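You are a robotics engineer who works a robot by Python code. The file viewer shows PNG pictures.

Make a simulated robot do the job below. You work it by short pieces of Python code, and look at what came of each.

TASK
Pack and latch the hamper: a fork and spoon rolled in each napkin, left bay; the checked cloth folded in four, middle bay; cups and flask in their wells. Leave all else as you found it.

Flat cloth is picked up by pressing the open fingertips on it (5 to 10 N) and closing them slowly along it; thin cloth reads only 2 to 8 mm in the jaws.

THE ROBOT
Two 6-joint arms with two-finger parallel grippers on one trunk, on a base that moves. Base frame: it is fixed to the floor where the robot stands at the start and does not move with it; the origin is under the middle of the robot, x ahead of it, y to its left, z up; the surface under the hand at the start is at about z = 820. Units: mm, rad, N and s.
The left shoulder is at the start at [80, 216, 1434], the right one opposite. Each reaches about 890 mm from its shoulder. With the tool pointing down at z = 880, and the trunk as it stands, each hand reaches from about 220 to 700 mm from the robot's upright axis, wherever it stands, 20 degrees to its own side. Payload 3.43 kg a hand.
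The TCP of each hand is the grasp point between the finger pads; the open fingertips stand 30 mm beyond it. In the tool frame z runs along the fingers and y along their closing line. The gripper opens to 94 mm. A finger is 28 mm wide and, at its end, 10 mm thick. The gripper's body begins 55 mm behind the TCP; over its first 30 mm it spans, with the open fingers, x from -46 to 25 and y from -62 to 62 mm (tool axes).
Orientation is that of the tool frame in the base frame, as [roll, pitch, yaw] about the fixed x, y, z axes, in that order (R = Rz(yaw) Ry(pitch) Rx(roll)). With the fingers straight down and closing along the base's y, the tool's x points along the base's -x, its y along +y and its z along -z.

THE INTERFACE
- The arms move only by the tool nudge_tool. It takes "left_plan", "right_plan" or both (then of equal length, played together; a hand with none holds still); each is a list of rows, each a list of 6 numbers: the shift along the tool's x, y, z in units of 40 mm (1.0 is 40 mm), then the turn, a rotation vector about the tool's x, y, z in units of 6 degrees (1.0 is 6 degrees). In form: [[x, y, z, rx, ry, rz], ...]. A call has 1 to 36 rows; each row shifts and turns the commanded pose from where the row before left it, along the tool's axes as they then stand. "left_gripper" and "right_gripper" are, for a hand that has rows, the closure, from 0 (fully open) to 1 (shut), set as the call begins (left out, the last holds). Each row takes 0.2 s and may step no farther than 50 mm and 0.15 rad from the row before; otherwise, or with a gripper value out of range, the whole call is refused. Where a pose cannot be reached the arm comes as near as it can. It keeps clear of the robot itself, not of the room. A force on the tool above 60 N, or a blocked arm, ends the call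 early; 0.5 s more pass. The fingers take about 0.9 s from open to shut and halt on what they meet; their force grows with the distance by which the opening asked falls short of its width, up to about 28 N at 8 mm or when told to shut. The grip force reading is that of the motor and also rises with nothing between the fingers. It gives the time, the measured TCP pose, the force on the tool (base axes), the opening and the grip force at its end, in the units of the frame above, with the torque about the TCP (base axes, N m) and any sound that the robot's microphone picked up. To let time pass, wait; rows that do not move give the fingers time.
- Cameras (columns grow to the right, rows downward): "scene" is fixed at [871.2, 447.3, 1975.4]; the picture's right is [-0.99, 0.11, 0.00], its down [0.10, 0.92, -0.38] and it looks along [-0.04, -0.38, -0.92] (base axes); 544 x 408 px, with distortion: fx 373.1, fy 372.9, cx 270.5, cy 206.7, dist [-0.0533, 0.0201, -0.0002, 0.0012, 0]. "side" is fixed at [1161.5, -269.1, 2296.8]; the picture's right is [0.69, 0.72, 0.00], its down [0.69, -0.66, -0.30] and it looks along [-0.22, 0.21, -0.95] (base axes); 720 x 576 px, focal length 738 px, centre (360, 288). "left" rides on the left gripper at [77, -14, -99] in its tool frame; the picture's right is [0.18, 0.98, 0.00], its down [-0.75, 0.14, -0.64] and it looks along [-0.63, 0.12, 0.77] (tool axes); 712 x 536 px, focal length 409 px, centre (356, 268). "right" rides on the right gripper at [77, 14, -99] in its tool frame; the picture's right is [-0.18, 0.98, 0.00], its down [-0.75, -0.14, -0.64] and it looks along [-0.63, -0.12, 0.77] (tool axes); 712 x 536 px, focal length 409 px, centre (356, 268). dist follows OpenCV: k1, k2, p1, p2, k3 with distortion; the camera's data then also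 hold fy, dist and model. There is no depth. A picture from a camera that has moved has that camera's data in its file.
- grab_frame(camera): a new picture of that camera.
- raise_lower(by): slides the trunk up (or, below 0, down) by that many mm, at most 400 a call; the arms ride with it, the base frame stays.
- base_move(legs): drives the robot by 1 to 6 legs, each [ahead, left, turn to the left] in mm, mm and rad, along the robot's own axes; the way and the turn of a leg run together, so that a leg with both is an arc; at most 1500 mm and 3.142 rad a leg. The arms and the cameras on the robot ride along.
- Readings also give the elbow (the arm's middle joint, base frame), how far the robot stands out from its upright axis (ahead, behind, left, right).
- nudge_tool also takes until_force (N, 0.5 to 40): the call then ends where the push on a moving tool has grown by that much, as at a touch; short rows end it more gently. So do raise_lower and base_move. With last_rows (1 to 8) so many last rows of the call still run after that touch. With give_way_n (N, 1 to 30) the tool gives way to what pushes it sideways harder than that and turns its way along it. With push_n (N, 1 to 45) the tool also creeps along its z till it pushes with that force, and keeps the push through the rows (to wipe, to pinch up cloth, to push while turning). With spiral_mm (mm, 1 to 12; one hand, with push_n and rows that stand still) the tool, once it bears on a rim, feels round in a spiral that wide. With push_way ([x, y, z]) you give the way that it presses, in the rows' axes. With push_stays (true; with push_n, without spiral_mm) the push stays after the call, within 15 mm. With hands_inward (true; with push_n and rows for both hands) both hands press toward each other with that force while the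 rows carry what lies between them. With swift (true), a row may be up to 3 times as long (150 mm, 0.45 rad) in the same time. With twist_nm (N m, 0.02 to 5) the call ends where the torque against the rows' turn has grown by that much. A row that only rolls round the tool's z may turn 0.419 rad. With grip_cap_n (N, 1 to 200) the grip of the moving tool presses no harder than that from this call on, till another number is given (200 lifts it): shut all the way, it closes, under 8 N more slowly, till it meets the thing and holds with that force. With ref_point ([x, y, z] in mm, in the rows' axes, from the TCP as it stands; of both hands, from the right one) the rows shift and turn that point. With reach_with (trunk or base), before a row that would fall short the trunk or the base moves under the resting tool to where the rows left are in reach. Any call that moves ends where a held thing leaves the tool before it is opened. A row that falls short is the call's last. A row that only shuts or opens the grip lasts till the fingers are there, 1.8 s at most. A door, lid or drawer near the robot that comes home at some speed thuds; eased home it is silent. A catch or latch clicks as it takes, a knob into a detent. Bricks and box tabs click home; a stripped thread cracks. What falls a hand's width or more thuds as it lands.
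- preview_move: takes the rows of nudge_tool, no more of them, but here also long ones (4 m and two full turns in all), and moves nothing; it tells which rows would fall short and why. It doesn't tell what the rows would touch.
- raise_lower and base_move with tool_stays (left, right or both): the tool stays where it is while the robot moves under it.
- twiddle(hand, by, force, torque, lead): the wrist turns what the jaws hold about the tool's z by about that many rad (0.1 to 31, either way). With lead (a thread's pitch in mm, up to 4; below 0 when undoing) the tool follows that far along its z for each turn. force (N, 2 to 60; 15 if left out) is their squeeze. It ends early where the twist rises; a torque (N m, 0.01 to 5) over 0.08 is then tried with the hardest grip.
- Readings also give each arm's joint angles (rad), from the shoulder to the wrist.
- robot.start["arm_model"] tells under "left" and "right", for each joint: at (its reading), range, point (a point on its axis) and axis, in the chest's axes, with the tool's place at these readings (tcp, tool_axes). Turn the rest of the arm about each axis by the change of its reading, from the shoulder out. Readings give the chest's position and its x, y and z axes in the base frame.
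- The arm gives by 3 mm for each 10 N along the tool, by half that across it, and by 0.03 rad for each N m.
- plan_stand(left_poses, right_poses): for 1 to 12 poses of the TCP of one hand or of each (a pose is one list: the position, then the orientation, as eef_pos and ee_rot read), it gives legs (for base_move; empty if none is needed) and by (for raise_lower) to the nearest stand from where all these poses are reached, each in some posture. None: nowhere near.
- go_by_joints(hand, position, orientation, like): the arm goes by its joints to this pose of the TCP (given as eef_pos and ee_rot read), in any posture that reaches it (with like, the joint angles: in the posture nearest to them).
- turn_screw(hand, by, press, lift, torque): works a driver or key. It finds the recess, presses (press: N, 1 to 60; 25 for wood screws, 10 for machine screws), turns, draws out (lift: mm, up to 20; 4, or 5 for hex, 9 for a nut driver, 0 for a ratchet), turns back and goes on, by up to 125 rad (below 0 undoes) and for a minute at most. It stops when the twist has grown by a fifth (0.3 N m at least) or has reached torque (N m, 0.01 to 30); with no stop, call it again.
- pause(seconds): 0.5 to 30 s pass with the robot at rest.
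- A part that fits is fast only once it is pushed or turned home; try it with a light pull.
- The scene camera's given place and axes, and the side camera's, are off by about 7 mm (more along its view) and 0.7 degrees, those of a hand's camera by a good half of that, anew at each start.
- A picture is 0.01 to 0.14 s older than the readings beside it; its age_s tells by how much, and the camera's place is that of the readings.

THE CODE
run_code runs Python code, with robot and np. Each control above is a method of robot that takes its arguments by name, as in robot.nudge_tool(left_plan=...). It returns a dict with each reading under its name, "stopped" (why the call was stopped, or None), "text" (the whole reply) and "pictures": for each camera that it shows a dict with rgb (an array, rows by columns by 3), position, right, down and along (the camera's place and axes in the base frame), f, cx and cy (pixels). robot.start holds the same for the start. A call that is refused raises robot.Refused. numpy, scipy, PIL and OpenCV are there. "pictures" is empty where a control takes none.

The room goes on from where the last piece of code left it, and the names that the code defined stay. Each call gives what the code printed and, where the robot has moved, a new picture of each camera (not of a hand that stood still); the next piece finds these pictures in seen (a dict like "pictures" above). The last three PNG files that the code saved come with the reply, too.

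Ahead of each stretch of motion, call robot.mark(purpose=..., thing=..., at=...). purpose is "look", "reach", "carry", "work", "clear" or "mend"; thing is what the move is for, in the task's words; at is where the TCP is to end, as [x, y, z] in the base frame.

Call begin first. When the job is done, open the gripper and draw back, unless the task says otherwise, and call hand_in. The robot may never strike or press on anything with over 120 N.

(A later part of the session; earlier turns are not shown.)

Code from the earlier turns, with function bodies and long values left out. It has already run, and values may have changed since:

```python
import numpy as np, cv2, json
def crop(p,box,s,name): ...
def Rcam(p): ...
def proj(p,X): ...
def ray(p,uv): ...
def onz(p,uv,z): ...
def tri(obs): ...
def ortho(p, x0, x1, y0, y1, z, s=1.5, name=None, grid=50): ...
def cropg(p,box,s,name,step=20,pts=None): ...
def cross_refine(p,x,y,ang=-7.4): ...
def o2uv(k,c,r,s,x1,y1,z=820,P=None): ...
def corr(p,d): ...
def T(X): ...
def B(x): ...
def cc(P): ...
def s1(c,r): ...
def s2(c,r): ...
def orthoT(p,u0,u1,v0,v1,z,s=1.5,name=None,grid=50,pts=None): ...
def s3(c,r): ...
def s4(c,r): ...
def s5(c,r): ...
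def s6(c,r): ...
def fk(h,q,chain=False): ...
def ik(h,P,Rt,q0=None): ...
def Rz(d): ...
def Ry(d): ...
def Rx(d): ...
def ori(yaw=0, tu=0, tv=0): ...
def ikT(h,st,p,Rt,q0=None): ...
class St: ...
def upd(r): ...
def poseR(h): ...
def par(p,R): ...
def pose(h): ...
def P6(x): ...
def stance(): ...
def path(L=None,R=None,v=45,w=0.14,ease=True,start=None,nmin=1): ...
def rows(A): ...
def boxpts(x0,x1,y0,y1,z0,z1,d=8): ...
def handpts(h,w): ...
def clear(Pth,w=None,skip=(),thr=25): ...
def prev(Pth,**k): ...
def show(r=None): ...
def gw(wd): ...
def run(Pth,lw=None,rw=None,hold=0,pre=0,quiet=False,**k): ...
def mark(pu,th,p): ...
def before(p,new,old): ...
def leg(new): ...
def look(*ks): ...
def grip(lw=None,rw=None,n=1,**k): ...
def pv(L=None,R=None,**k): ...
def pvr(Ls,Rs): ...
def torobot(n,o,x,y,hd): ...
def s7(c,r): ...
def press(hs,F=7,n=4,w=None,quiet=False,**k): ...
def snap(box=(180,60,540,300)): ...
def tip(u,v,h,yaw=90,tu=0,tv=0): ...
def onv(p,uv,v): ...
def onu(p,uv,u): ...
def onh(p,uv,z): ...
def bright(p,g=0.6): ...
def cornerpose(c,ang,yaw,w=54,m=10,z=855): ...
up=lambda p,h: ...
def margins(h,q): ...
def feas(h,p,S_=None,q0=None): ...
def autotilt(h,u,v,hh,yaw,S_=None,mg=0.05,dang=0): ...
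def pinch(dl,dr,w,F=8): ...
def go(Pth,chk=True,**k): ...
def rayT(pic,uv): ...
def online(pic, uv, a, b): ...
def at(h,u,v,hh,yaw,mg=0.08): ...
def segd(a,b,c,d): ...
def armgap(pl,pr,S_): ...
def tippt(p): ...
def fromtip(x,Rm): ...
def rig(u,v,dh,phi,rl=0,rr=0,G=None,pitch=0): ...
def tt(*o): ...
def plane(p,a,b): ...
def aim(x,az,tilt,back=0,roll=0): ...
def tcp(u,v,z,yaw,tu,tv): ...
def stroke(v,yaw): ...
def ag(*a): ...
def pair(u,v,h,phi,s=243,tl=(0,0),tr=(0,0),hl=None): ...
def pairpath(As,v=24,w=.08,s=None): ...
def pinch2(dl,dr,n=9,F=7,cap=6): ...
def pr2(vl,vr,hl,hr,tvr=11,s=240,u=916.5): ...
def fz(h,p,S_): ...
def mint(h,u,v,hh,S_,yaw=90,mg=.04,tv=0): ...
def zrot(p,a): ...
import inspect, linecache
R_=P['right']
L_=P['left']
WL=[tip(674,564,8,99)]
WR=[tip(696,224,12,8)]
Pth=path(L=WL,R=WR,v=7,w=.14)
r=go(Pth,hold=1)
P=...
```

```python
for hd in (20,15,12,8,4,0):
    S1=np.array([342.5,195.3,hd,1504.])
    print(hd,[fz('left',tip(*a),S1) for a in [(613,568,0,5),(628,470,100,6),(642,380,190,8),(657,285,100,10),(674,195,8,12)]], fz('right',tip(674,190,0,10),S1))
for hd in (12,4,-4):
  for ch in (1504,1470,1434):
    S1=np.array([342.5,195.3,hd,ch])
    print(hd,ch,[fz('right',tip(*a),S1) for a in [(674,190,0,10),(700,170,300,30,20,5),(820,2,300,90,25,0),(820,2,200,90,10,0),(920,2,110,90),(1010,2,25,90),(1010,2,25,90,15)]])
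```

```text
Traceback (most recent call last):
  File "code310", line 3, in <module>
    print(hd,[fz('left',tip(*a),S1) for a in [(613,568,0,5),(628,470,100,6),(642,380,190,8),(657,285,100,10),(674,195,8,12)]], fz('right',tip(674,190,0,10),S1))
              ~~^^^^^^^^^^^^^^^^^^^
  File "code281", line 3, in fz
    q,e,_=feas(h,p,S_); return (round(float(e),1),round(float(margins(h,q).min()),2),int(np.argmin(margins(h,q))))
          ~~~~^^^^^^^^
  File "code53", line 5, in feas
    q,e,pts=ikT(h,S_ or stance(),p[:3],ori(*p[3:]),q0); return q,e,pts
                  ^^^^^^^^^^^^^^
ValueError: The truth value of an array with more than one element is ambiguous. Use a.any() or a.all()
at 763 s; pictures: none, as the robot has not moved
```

```python
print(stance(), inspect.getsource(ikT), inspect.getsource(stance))
for hd in (20,15,12,8,4,0):
    S1=(342.5,195.3,hd,1504.)
    print(hd,[fz('left',tip(*a),S1) for a in [(613,568,0,5),(628,470,100,6),(642,380,190,8),(657,285,100,10),(674,195,8,12)]], fz('right',tip(674,190,0,10),S1))
for hd in (12,4,-4):
  for ch in (1504,1470,1434):
    S1=(342.5,195.3,hd,ch)
    print(hd,ch,[fz('right',tip(*a),S1) for a in [(674,190,0,10),(700,170,300,30,20,5),(820,2,300,90,25,0),(820,2,200,90,10,0),(920,2,110,90),(1010,2,25,90),(1010,2,25,90,15)]])
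```

```text
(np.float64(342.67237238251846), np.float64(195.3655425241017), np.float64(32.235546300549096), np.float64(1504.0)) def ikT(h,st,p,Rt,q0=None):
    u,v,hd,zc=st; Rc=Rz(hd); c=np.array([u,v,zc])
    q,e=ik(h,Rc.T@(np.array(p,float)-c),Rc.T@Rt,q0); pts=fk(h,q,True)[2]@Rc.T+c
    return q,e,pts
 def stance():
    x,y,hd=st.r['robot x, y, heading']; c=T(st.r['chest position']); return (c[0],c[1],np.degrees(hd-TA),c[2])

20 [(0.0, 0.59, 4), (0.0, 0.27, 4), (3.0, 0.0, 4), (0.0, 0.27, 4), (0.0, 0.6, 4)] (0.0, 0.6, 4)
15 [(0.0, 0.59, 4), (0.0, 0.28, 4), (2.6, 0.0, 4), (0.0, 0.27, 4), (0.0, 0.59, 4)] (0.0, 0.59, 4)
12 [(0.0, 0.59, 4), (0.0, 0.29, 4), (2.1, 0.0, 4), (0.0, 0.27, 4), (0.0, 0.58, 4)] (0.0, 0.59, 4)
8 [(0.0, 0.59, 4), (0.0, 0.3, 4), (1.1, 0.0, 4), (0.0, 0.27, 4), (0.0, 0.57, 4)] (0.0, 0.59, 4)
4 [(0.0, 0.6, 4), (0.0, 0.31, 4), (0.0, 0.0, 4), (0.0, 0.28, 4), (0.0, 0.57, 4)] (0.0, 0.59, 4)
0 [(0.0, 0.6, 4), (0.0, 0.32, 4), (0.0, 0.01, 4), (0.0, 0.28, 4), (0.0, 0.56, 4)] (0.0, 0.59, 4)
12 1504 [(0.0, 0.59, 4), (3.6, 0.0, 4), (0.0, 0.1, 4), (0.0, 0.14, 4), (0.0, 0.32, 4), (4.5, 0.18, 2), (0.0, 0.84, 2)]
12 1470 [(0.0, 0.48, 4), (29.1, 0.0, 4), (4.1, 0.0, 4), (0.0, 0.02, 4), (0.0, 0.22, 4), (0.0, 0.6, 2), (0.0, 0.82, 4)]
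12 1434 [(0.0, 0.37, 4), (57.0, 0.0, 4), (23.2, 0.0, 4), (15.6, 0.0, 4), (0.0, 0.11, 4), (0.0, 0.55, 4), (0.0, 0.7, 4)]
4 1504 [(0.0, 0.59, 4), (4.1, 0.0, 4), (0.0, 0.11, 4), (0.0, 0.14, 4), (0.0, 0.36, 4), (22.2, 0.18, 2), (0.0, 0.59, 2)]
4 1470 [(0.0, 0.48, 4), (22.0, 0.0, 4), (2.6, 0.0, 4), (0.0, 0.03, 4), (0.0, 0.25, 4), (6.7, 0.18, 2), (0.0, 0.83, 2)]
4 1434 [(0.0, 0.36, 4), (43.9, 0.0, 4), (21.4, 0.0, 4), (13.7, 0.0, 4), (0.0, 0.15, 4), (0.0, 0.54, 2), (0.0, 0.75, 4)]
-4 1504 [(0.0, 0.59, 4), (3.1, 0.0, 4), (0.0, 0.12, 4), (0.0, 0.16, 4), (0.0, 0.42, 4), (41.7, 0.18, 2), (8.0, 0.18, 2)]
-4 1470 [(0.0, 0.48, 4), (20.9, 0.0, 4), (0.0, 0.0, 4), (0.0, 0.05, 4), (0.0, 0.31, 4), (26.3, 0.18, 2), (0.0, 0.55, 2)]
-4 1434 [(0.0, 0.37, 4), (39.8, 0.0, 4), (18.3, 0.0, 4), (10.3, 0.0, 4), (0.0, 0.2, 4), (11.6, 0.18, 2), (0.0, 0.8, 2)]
at 763 s; pictures: none, as the robot has not moved
```

```python
S_=stance()
for h in('left','right'): print(h,[np.round(j['range'],2).tolist() for j in robot.start['arm_model'][h]['joints']] if 'joints' in robot.start['arm_model'][h] else robot.start['arm_model'][h].keys())
for a in [(613,568,0,5),(628,470,100,6),(642,380,185,8,3,0),(657,285,100,10),(674,195,8,12)]:
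    q,e,_=feas('left',tip(*a),S_); print(a,np.round(q,2),round(e,1))
Pth=path(L=[tip(613,568,30,5),tip(642,380,180,8,4,0),tip(674,195,8,12)],R=[tip(700,150,130,8),tip(720,60,140,8),tip(720,-10,140,8)],v=45); prev(Pth)
print([ag(a,b,S_) for a,b in zip(Pth['left'],Pth['right'])][::3])
```

```text
left dict_keys(['at', 'range', 'point', 'axis', 'slides', 'tcp', 'tool_axes'])
right dict_keys(['at', 'range', 'point', 'axis', 'slides', 'tcp', 'tool_axes'])
(613, 568, 0, 5) [-0.13  0.02  0.    1.4   0.   -1.41 -0.35] 0.0
(628, 470, 100, 6) [-0.41 -0.05  0.    1.79  0.   -1.74 -0.04] 0.0
(642, 380, 185, 8, 3, 0) [-0.68 -0.01  0.    2.01 -0.01 -1.95  0.26] 0.0
(657, 285, 100, 10) [-0.92  0.08  0.    1.64  0.   -1.72  0.53] 0.0
(674, 195, 8, 12) [-1.1   0.29  0.    1.07  0.   -1.36  0.75] 0.0
rows 25 | left hand would fall short: row 22, 23, 24, 25 (row 22: the arm would meet the robot's body; short by 5.0 mm and 0.0 rad; no clear posture reaches the last pose from here; it does with the base 0.0 mm ahead and -100.0 to the left; with reach_with the robot looks for a place from which the rows are in reach)
right hand would fall short: row 17, 18, 19, 20, 21, 22, 23, 24 (row 17: the arm would meet the robot's body; short by 15.0 mm and 0.0 rad; no clear posture reaches the last pose from here; it does with the base 0.0 mm ahead and 100.0 to the left; with reach_with the robot looks for a place from which the rows are in reach)
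clear {('left', 'finger', 'table'): (8, 0), ('right', 'finger', 'table'): (12, 0), ('right', 'body', 'hamL'): (16, 1), ('right', 'body', 'hamN'): (12, 0)}
[(325.0, 0.0, 0.0, 0.6, 0.57, -0.22, 1.36), (332.0, 0.0, 0.0, 0.59, 0.5, -0.21, 1.01), (344.0, 0.0, 0.0, 0.57, 0.42, -0.19, 0.58), (363.0, 0.0, 0.0, 0.55, 0.34, -0.14, 0.15), (395.0, 0.0, 0.0, 0.52, 0.26, -0.03, -0.27), (402.0, 0.0, 0.0, 0.29, 0.22, 0.28, -0.14), (332.0, 0.0, 0.0, 0.09, 0.21, 0.51, 0.22), (242.0, 0.0, 0.0, 0.24, 0.21, 0.75, 0.55), (205.0, 0.0, 0.0, 0.59, 0.2, 0.87, 0.73)]
at 763 s; pictures: scene, side
```

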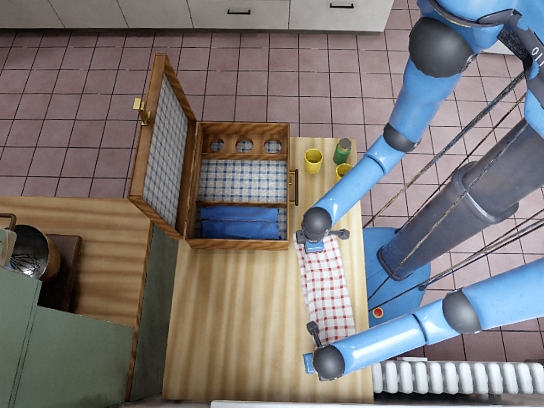

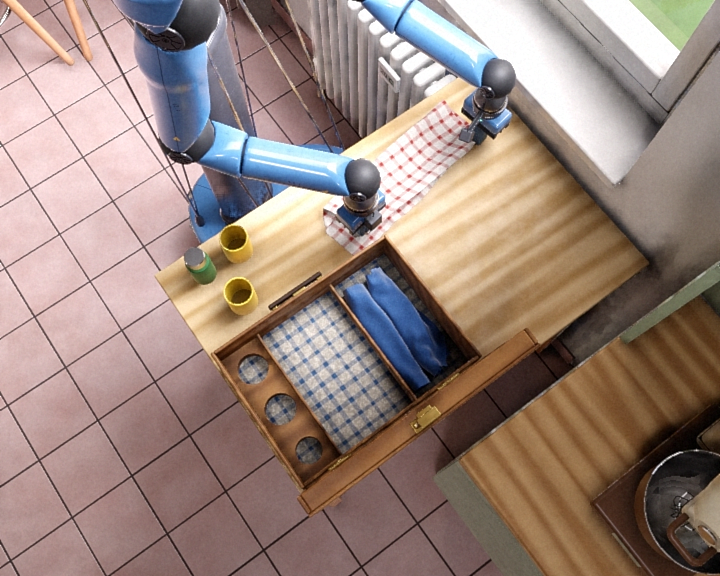

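```python
mark('clear','checked cloth, first fold',tip(760,135,140,28))
r=run({h:np.array([pose(h),pose(h)]) for h in('left','right')},lw=30,rw=34,hold=1,quiet=True,grip_cap_n=200)
WL=[tip(676,565,34,97),tip(650,568,56,55),tip(618,568,50,8)]
WR=[tip(694,219,45,9),tip(705,185,118,18),tip(760,135,140,28)]
Pth=path(L=WL,R=WR,v=35,w=.14); prev(Pth)
mark('reach','checked cloth, left end',WL[-1])
r=go(Pth,hold=1)
if r:
    P=look()
    cropg(P['side'],(300,70,510,280),5,'a.png')
    orthoT(P['scene'],520,780,130,640,826,2.4,'b.png',20)
```

```text
rows 14 | every row is in reach
clear {('left', 'finger', 'table'): (8, 0), ('right', 'finger', 'table'): (12, 0), ('right', 'body', 'hamL'): (16, 0), ('right', 'body', 'hamN'): (12, 0)}
left [616.9 568.2 900.9   7.9   0.4  -0. ] w 30.2 g 0.0 F [-0.6 -1.9  0.2] q [-0.13 -0.01  1.58  0.   -1.57 -0.3 ]
right [760.7 134.6 990.5  28.3  -0.3   0.2] w 34.6 g 0.1 F [-1.3  2.7 -0.6] q [ 0.24 -0.28  2.13  0.   -1.85 -0.17]
stance [ 342.3  195.3   32.2 1504. ] stopped None []
at 768 s; pictures: scene, right, left, side, a.png, b.png
```

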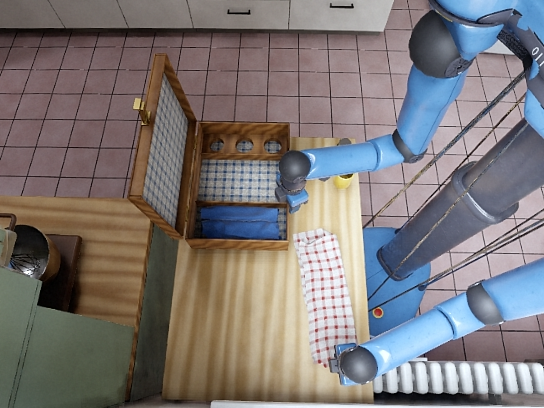

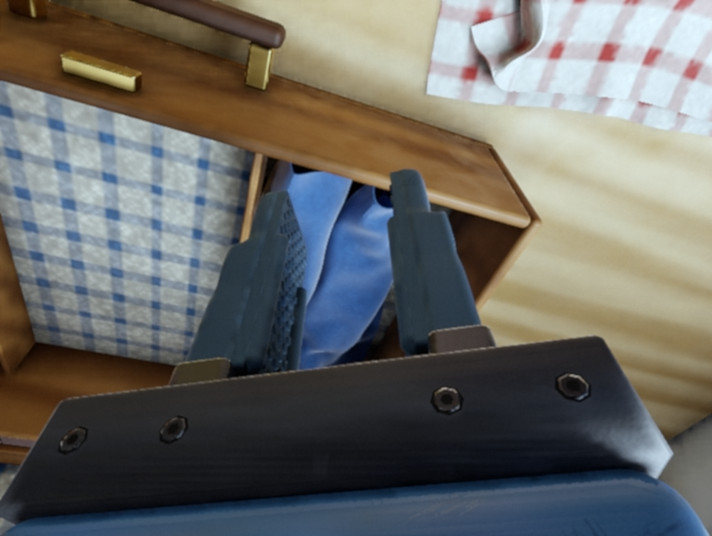

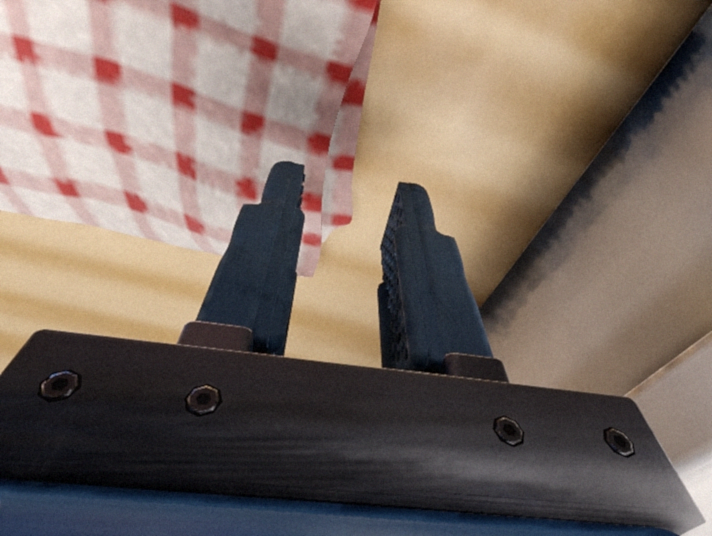

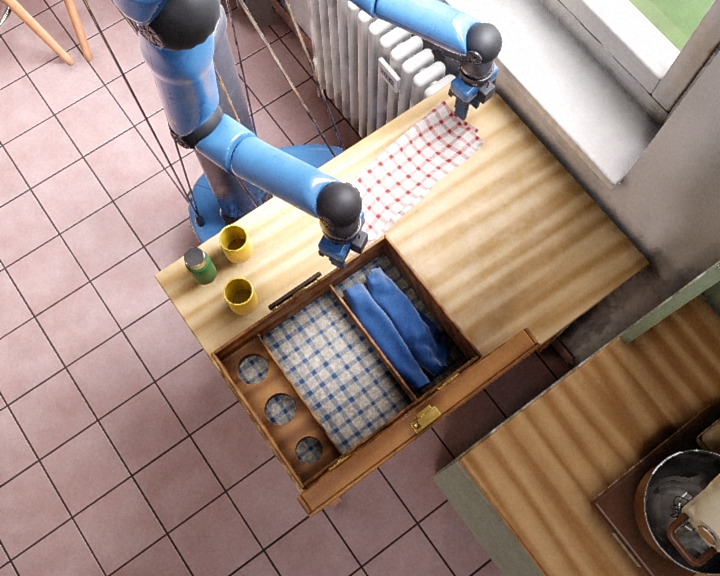

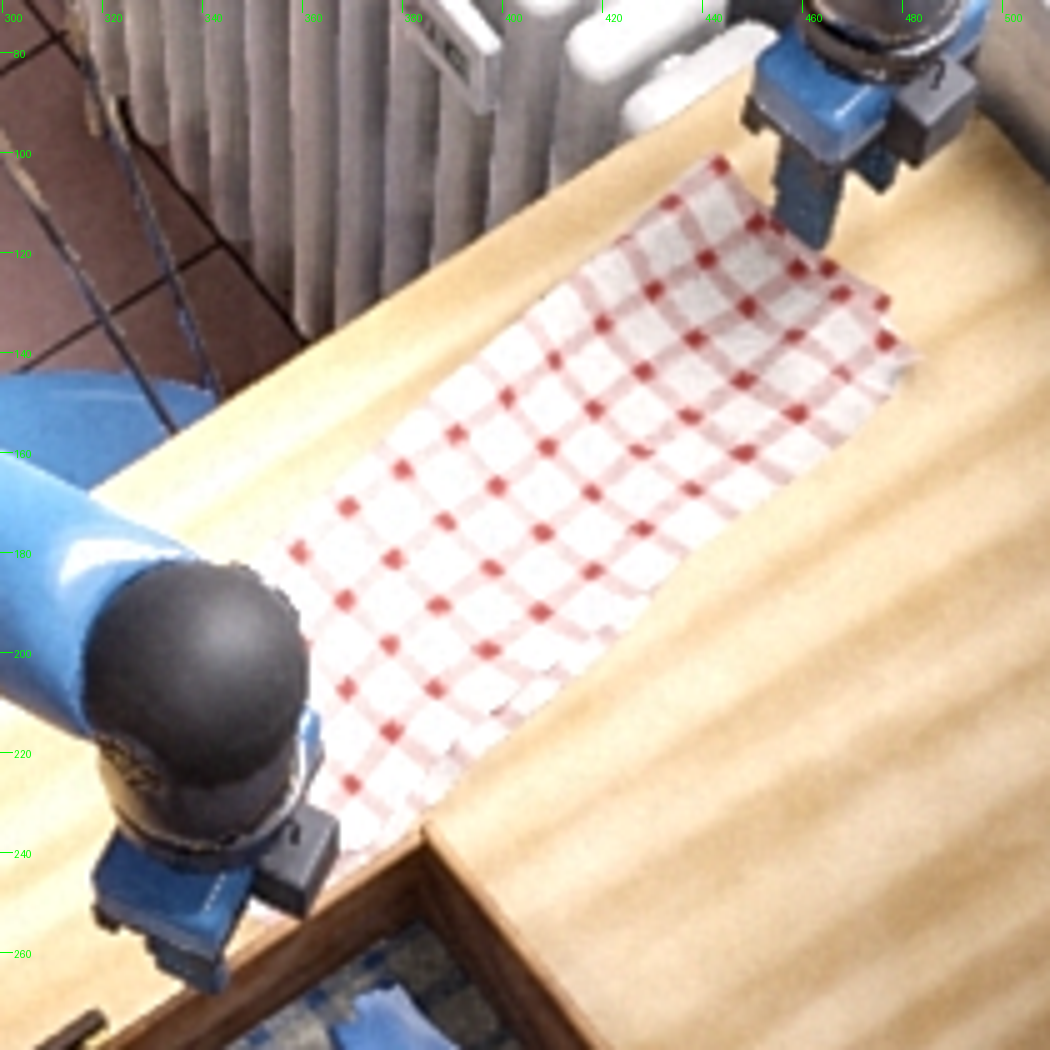

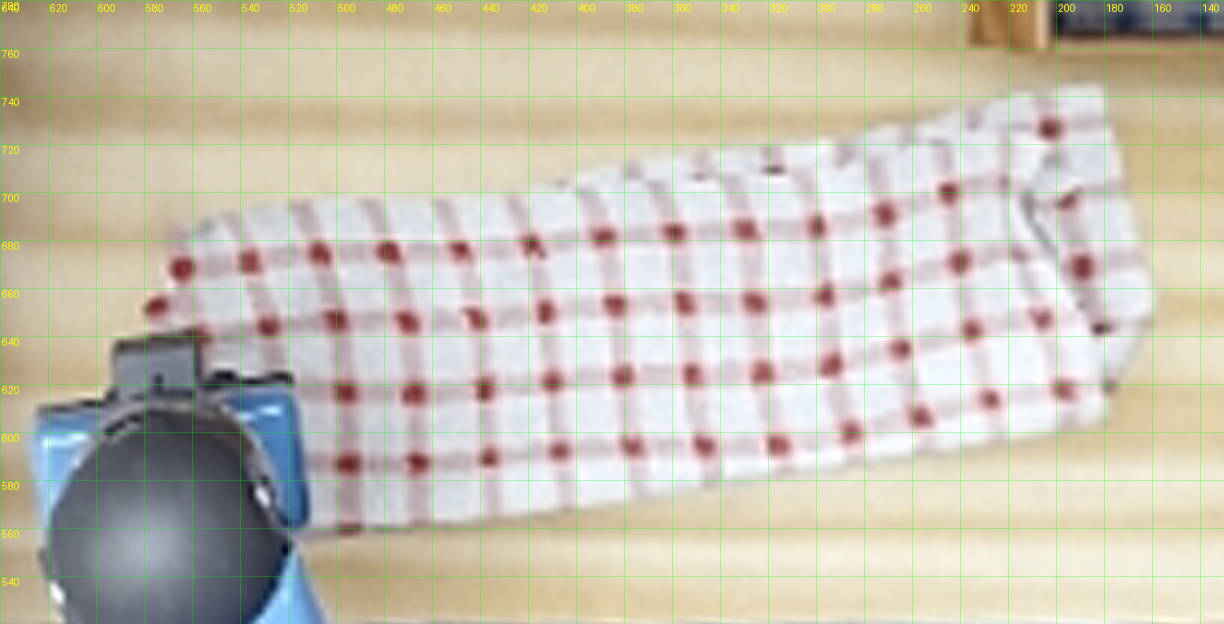

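```python
orthoT(P['left'],530,720,480,620,826,5,'a.png',10)
cropg(P['right'],(400,0,712,150),3.5,'b.png',20)
orthoT(P['scene'],590,760,140,300,826,6,'c.png',10)
```

```text
at 768 s; pictures: a.png, b.png, c.png
```

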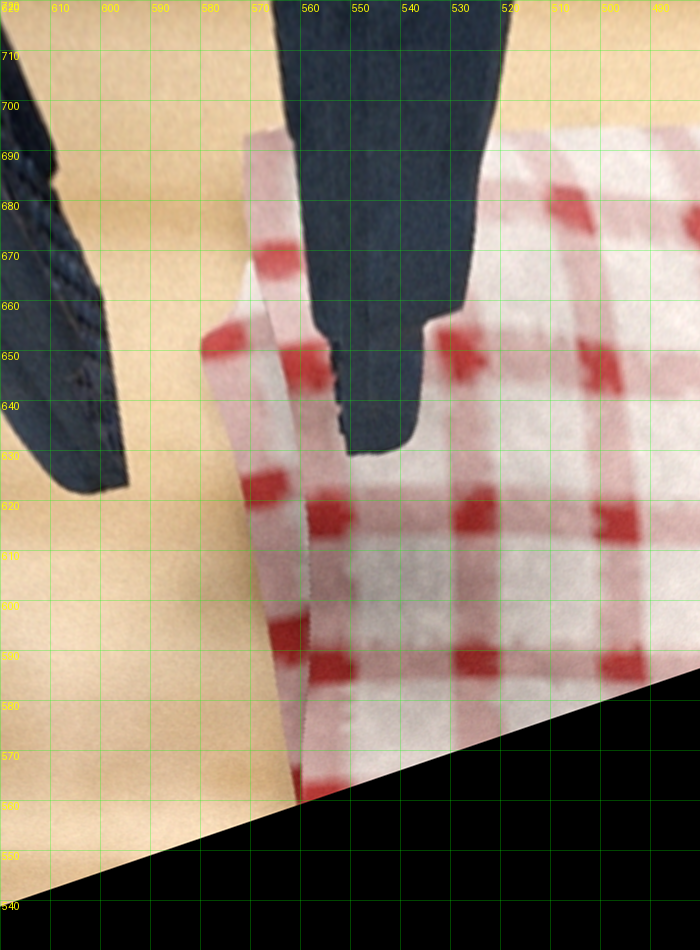

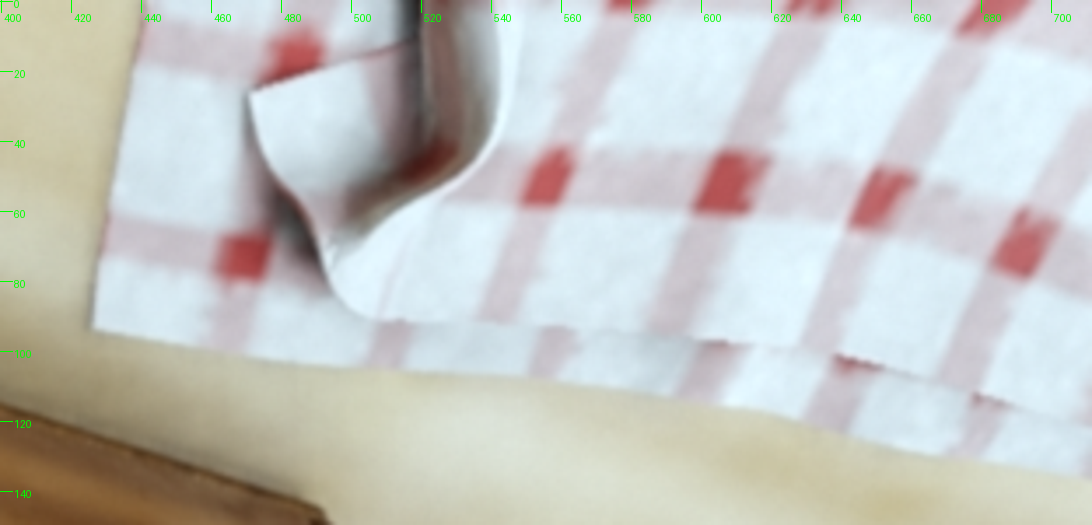

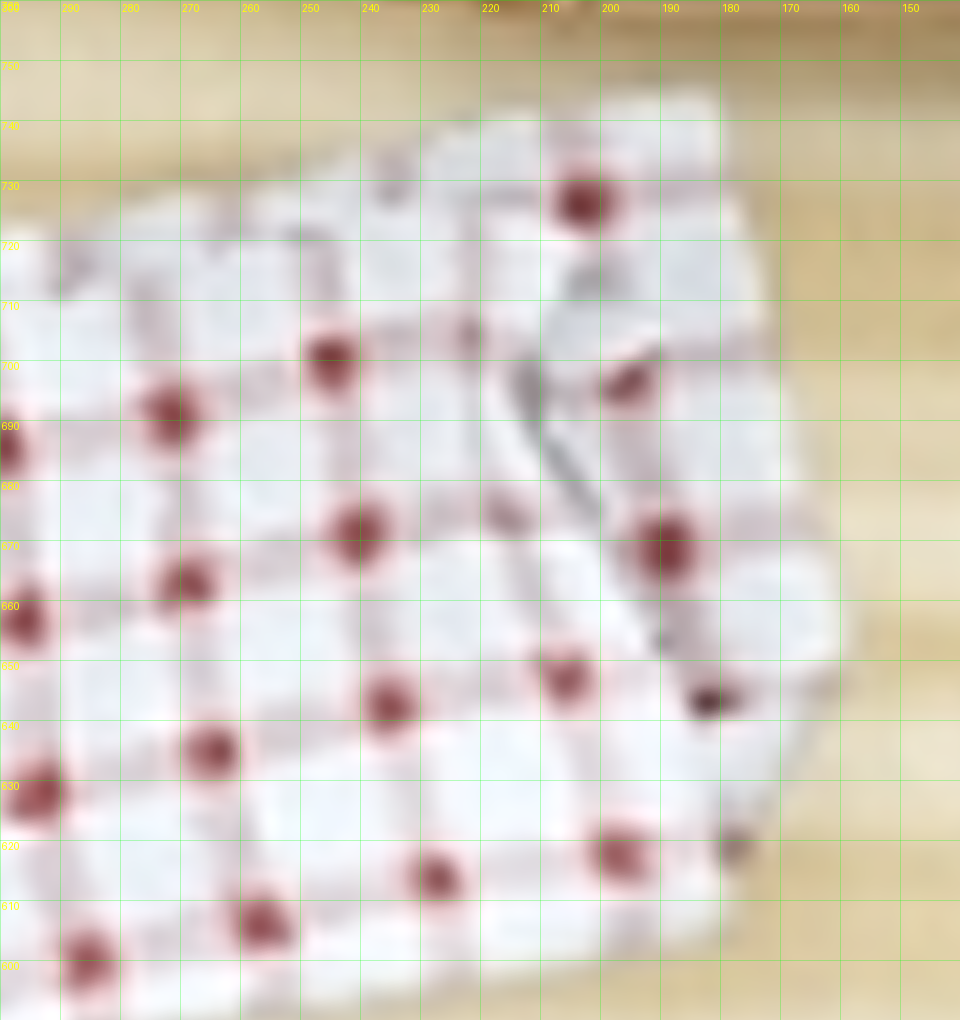

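```python
r=upd(robot.base_move(legs=[leg((342.5,195.3,12))],tool_stays='both')); show()
WL=[tip(621,558,14,7),tip(621,557,3,7)]
Pth=path(L=WL,v=14); print(clear(Pth,skip=('table',)))
mark('reach','checked cloth, left end',tip(621,557,0,7))
r=go(Pth,lw=42)
if r:
    press(['left'],7,4)
    P=look()
    orthoT(P['left'],540,720,480,620,824,5,'a.png',10)
```

```text
left [617.3 568.2 901.2   8.    0.2  -0.1] w 30.2 g 0.1 F [-0.  -0.4  0.7] q [ 0.34 -0.2   1.78  0.   -1.57 -0.41]
right [760.5 134.6 990.5  28.   -0.3  -0.2] w 34.6 g 0.0 F [-1.1  0.9  1.1] q [-0.22 -0.07  1.93 -0.   -1.87 -0.06]
stance [ 342.5  195.2   12.  1504. ] stopped None []
{('left', 'finger', 'radiator'): (16, 5)}
left [621.1 557.4 853.8   7.2   0.1  -0.1] w 42.1 g 0.1 F [-1.5 -0.3  1.2] q [ 0.3  -0.18  1.61  0.   -1.43 -0.38]
right [760.4 134.5 990.4  28.   -0.2  -0.2] w 34.6 g 0.1 F [-1.1  0.8  1.1] q [-0.22 -0.07  1.93  0.   -1.87 -0.06]
stance [ 342.5  195.2   12.  1504. ] stopped None []
left [620.7 557.5 851.8   7.2   0.3  -0.2] w 42.1 g 0.0 F [-2.8 -0.2  8.1] q [ 0.3  -0.18  1.6   0.   -1.42 -0.38]
right [760.2 134.4 990.6  28.   -0.2  -0.2] w 34.6 g 0.0 F [-1.1  0.9  1.1] q [-0.22 -0.07  1.93  0.   -1.87 -0.06]
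stance [ 342.   194.9   12.  1504.1] stopped None []
at 773 s; pictures: scene, left, side, a.png
```

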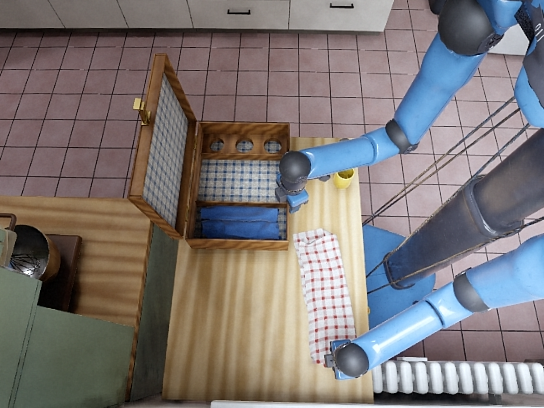

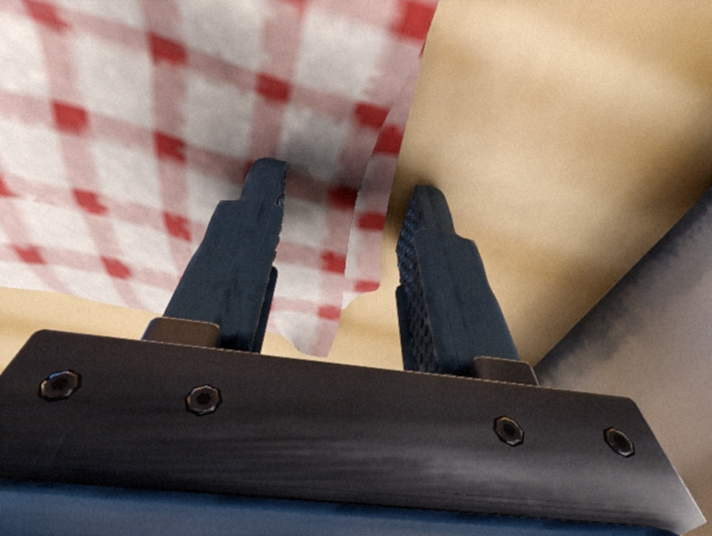

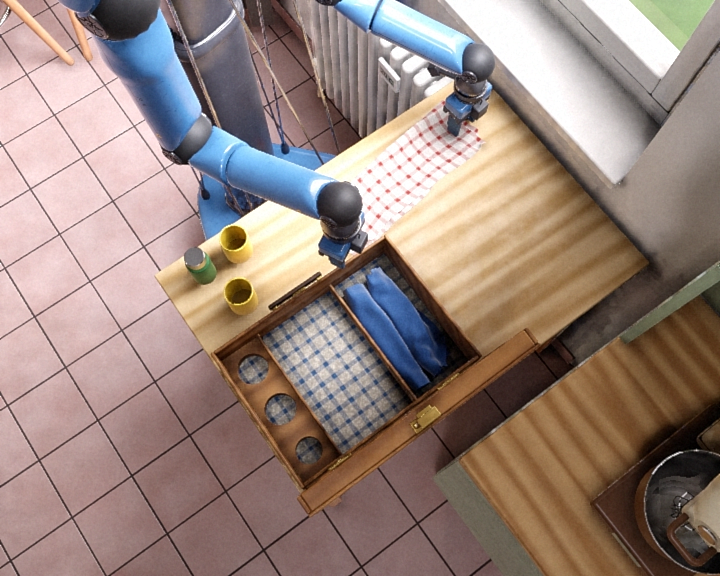

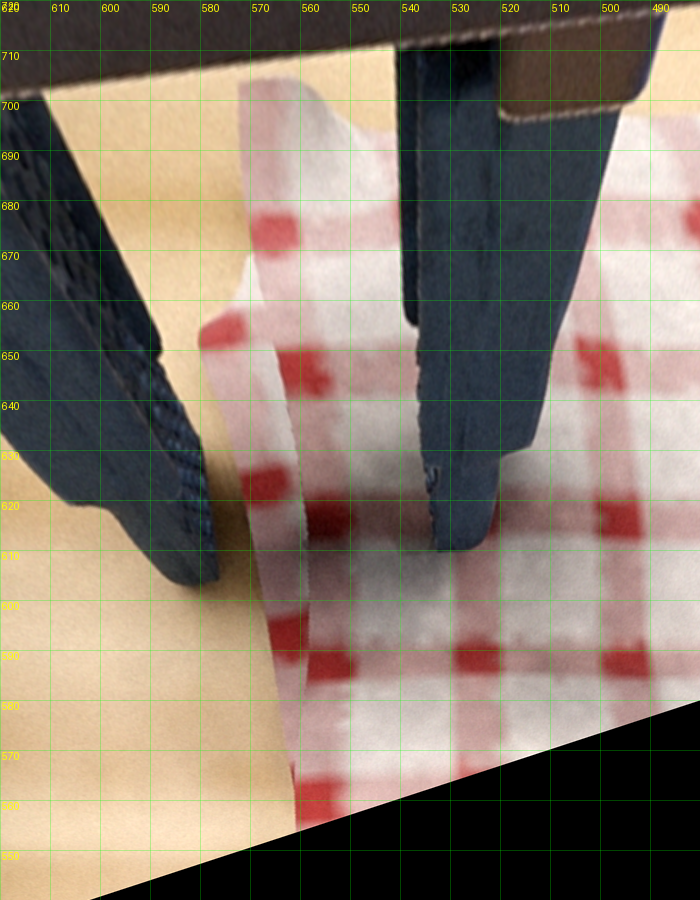

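```python
r=pinch2((2,-16,0),None,n=10)
P=look()
cropg(P['left'],(150,20,550,380),2.5,'a.png',20)
cropg(P['side'],(400,70,510,180),8,'b.png')
```

```text
left [622.8 541.6 851.9   7.2   0.2  -0.1] w 9.4 g 4.6 F [-0.8 -0.4  7.1] q [ 0.25 -0.2   1.62  0.   -1.42 -0.33]
right [760.1 134.4 990.6  28.   -0.2  -0.2] w 34.6 g 0.0 F [-1.2  0.9  1.2] q [-0.22 -0.07  1.93  0.   -1.87 -0.06]
stance [ 341.9  195.    12.  1504. ] stopped None []
dt 3.0
at 776 s; pictures: scene, left, side, a.png, b.png
```

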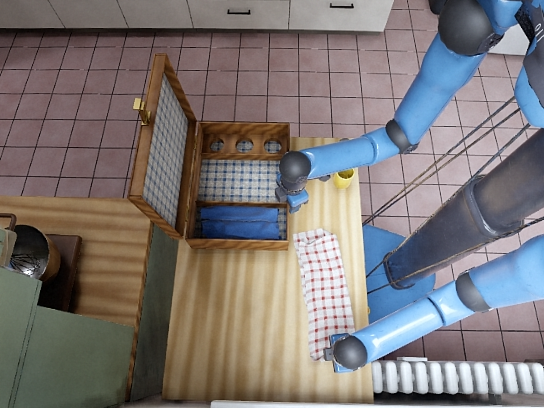

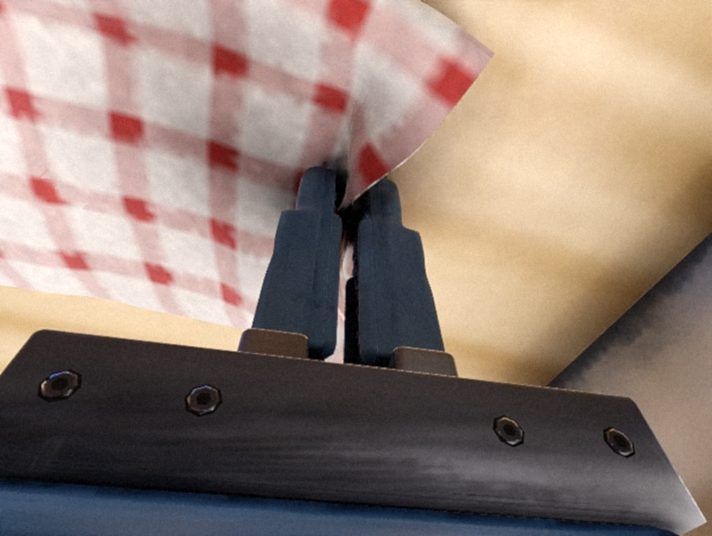

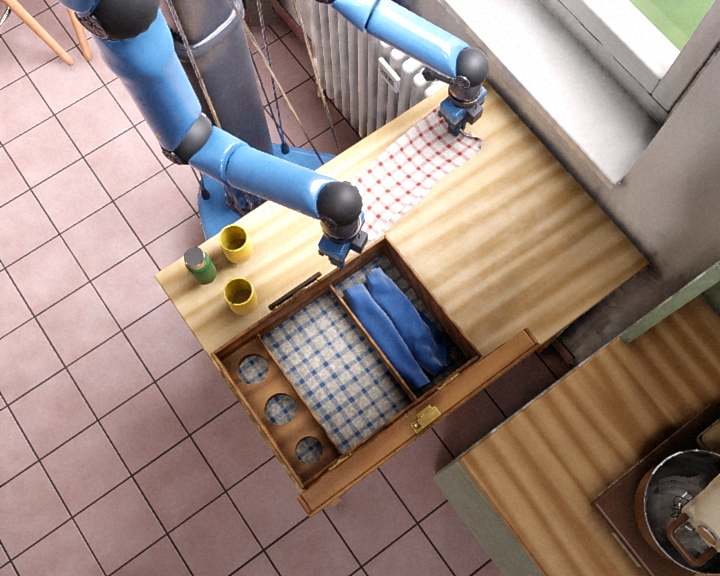

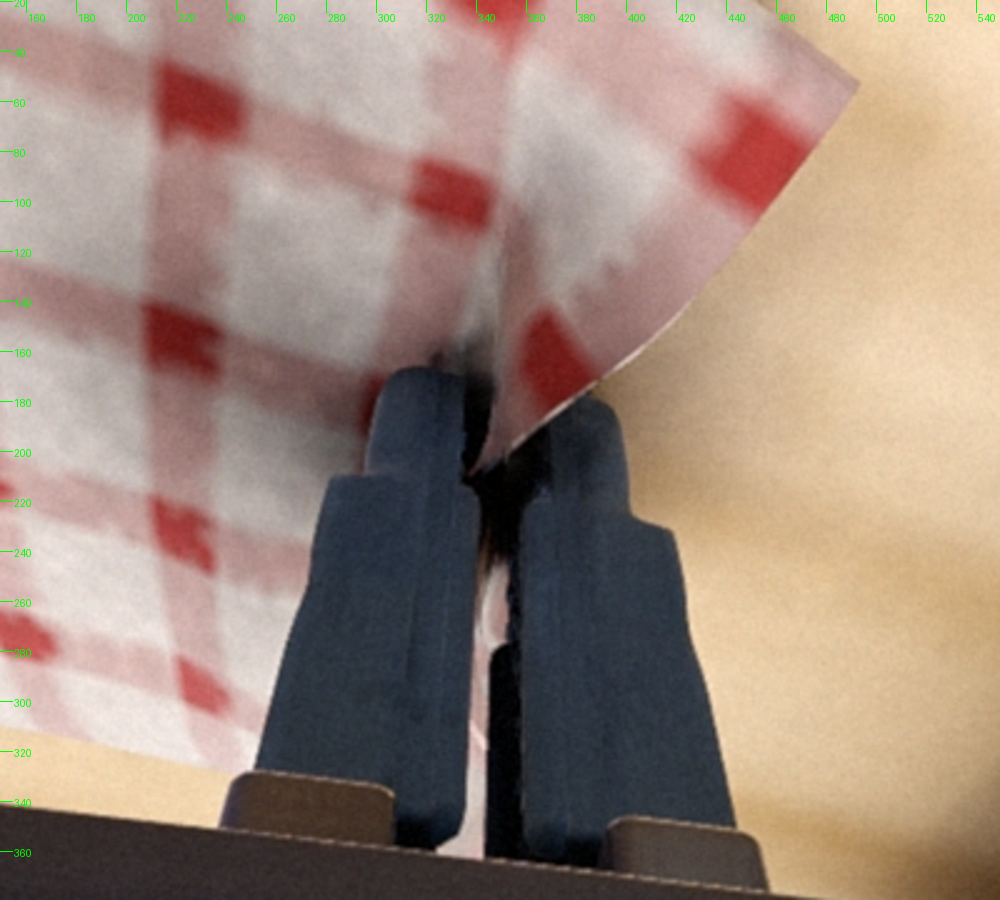

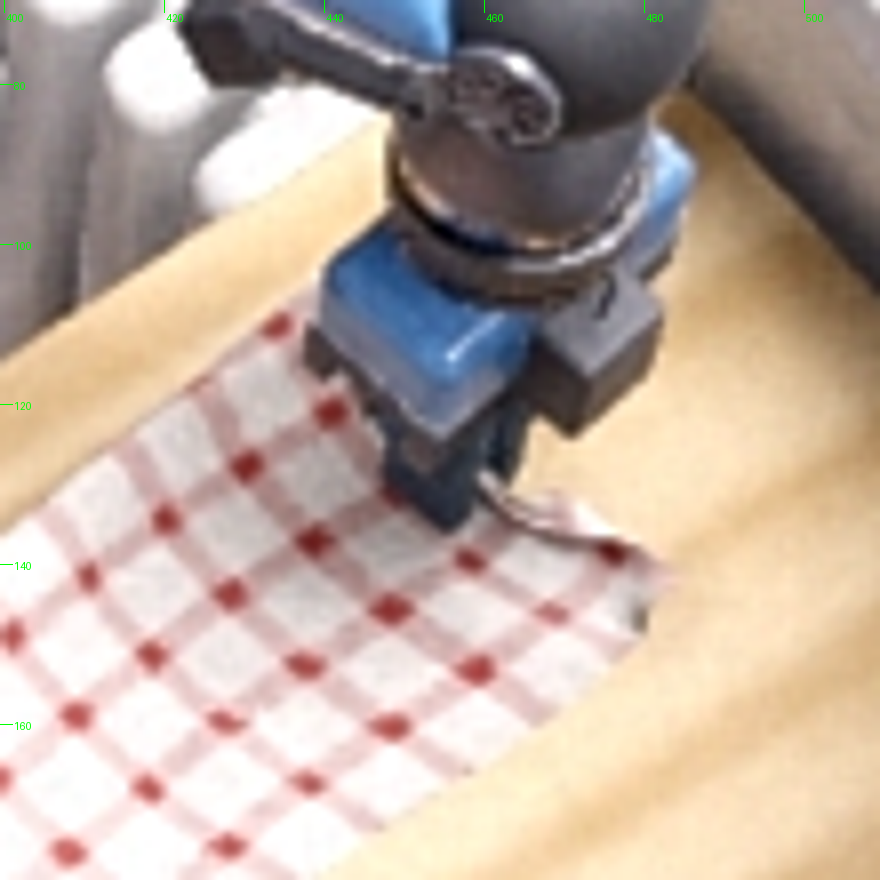

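```python
p=pose('left')
WR=[tip(728,170,120,18,6),tip(700,196,42,10,10)]
Pth=path(L=[up(p,1),up(p,2)],R=WR,v=30); prev(Pth,skip=('table','radiator'))
mark('reach','checked cloth, curled corner',WR[-1])
r=go(Pth,lw=0,rw=24,grip_cap_n=200,hold=1)
if r:
    P=look()
    cropg(P['right'],(150,0,550,330),2.8,'a.png',20)
    cropg(P['side'],(310,180,410,280),9,'b.png')
```

```text
rows 7 | every row is in reach
clear {('right', 'finger', 'hamN'): (24, 3)}
left [622.5 541.1 852.    7.3   0.1  -0.1] w 3.2 g 28.6 F [-0.3 -1.3  4.5] q [ 0.25 -0.2   1.62  0.   -1.42 -0.33]
right [694.9 195.9 892.7  10.    9.9   0.2] w 23.4 g 0.0 F [0.7 1.5 1. ] q [-0.58 -0.21  1.75 -0.12 -1.42  0.62]
stance [ 342.1  195.    12.  1504. ] stopped None []
at 778 s; pictures: scene, right, left, side, a.png, b.png
```

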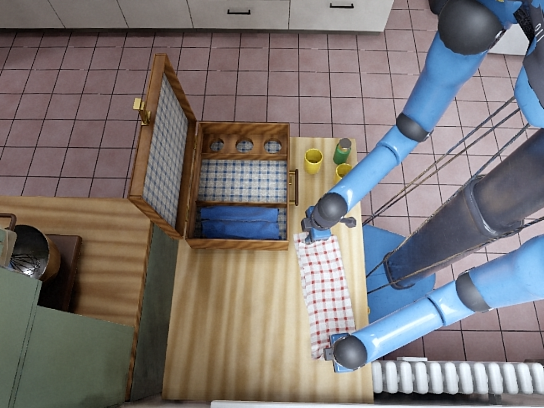

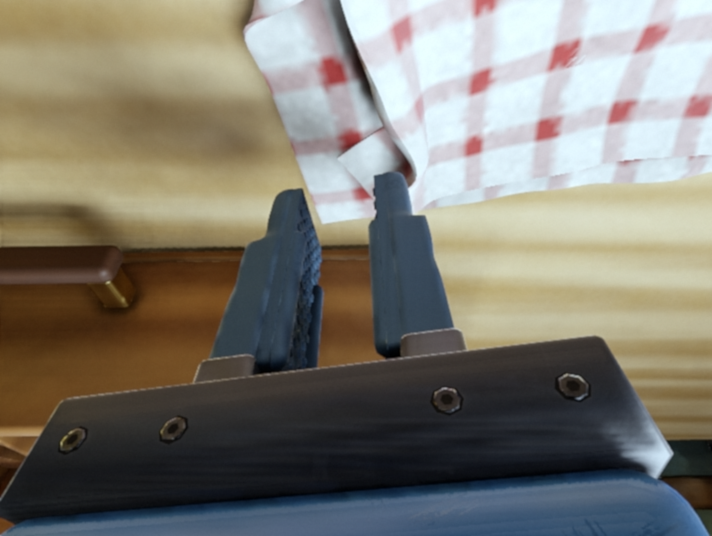

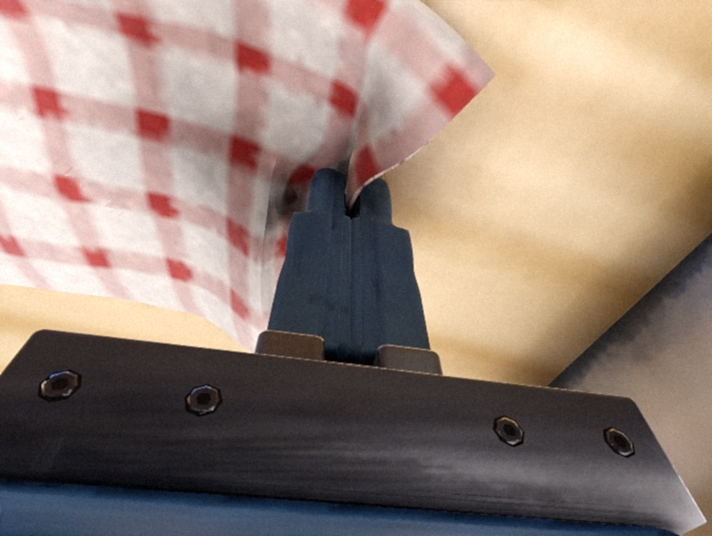

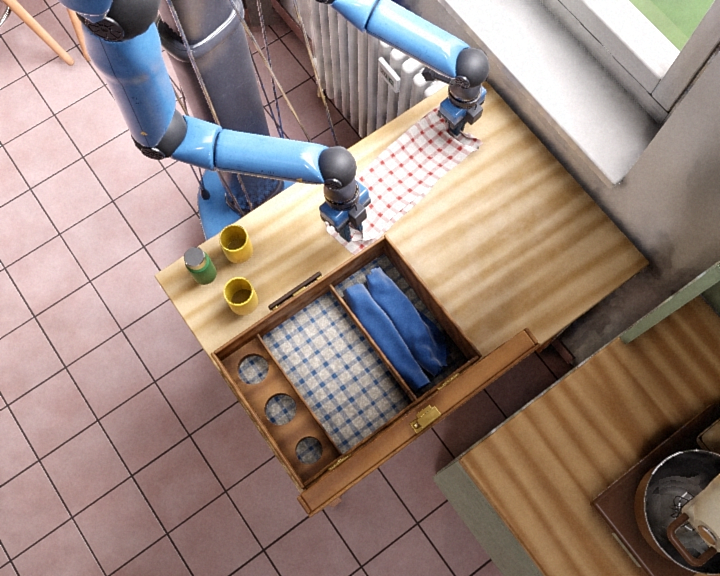

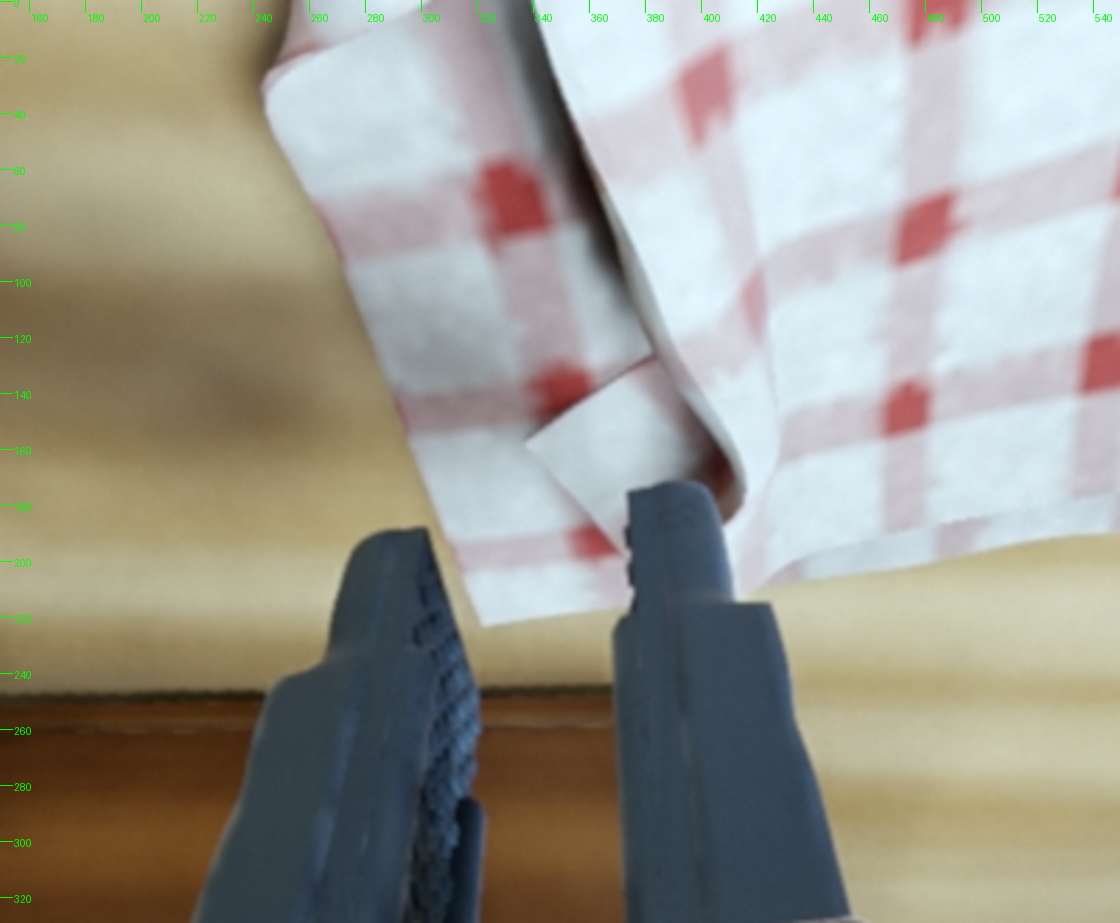

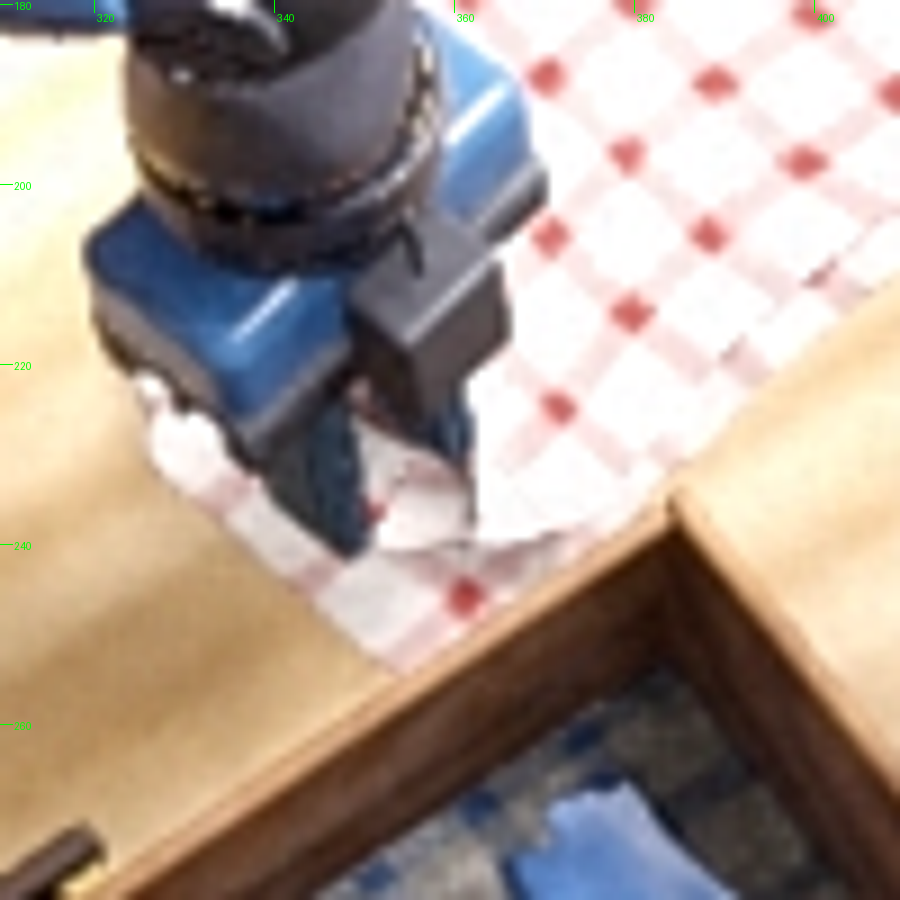

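```python
R_,Ss,Sc=P['right'],P['side'],P['scene']
for nm,uv in [('corner',(337,157)),('flap side',(383,127)),('ridge far',(415,178)),('ridge mid',(385,122)),('ridge near',(350,30)),('dot14r9',(405,172)),('bottomcorner',(321,222))]:
    print(nm,[np.round(onh(R_,uv,z)) for z in(824,832,842)], [np.round(proj(Ss,B(onh(R_,uv,z))),1) for z in (824,832,842)])
cropg(Ss,(335,215,385,260),20,'a.png',5)
cropg(Sc,(290,222,345,255),18,'b.png',5)
orthoT(R_,630,760,150,280,828,7,'c.png',10)
```

```text
corner [array([702., 189., 824.]), array([697., 190., 832.]), array([690., 190., 842.])] [array([[350.5, 241.4]]), array([[349.1, 238. ]]), array([[347.3, 233.6]])]
flap side [array([688., 209., 824.]), array([683., 208., 832.]), array([677., 208., 842.])] [array([[354.1, 231.4]]), array([[352.5, 228.5]]), array([[350.5, 224.8]])]
ridge far [array([714., 225., 824.]), array([708., 223., 832.]), array([700., 222., 842.])] [array([[367.2, 236.5]]), array([[364.9, 233.3]]), array([[362.1, 229.3]])]
ridge mid [array([686., 210., 824.]), array([681., 209., 832.]), array([675., 208., 842.])] [array([[353.7, 230.4]]), array([[352.2, 227.6]]), array([[350.2, 223.9]])]
ridge near [array([651., 196., 824.]), array([649., 196., 832.]), array([645., 196., 842.])] [array([[339.3, 221.9]]), array([[338.4, 219.4]]), array([[337.3, 216.3]])]
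dot14r9 [array([711., 220., 824.]), array([705., 219., 832.]), array([697., 217., 842.])] [array([[364.4, 236.6]]), array([[362.3, 233.4]]), array([[359.6, 229.4]])]
bottomcorner [array([741., 180., 824.]), array([734., 181., 832.]), array([724., 182., 842.])] [array([[357.4, 257.7]]), array([[355.6, 253.5]]), array([[353.4, 248.1]])]
at 778 s; pictures: a.png, b.png, c.png
```

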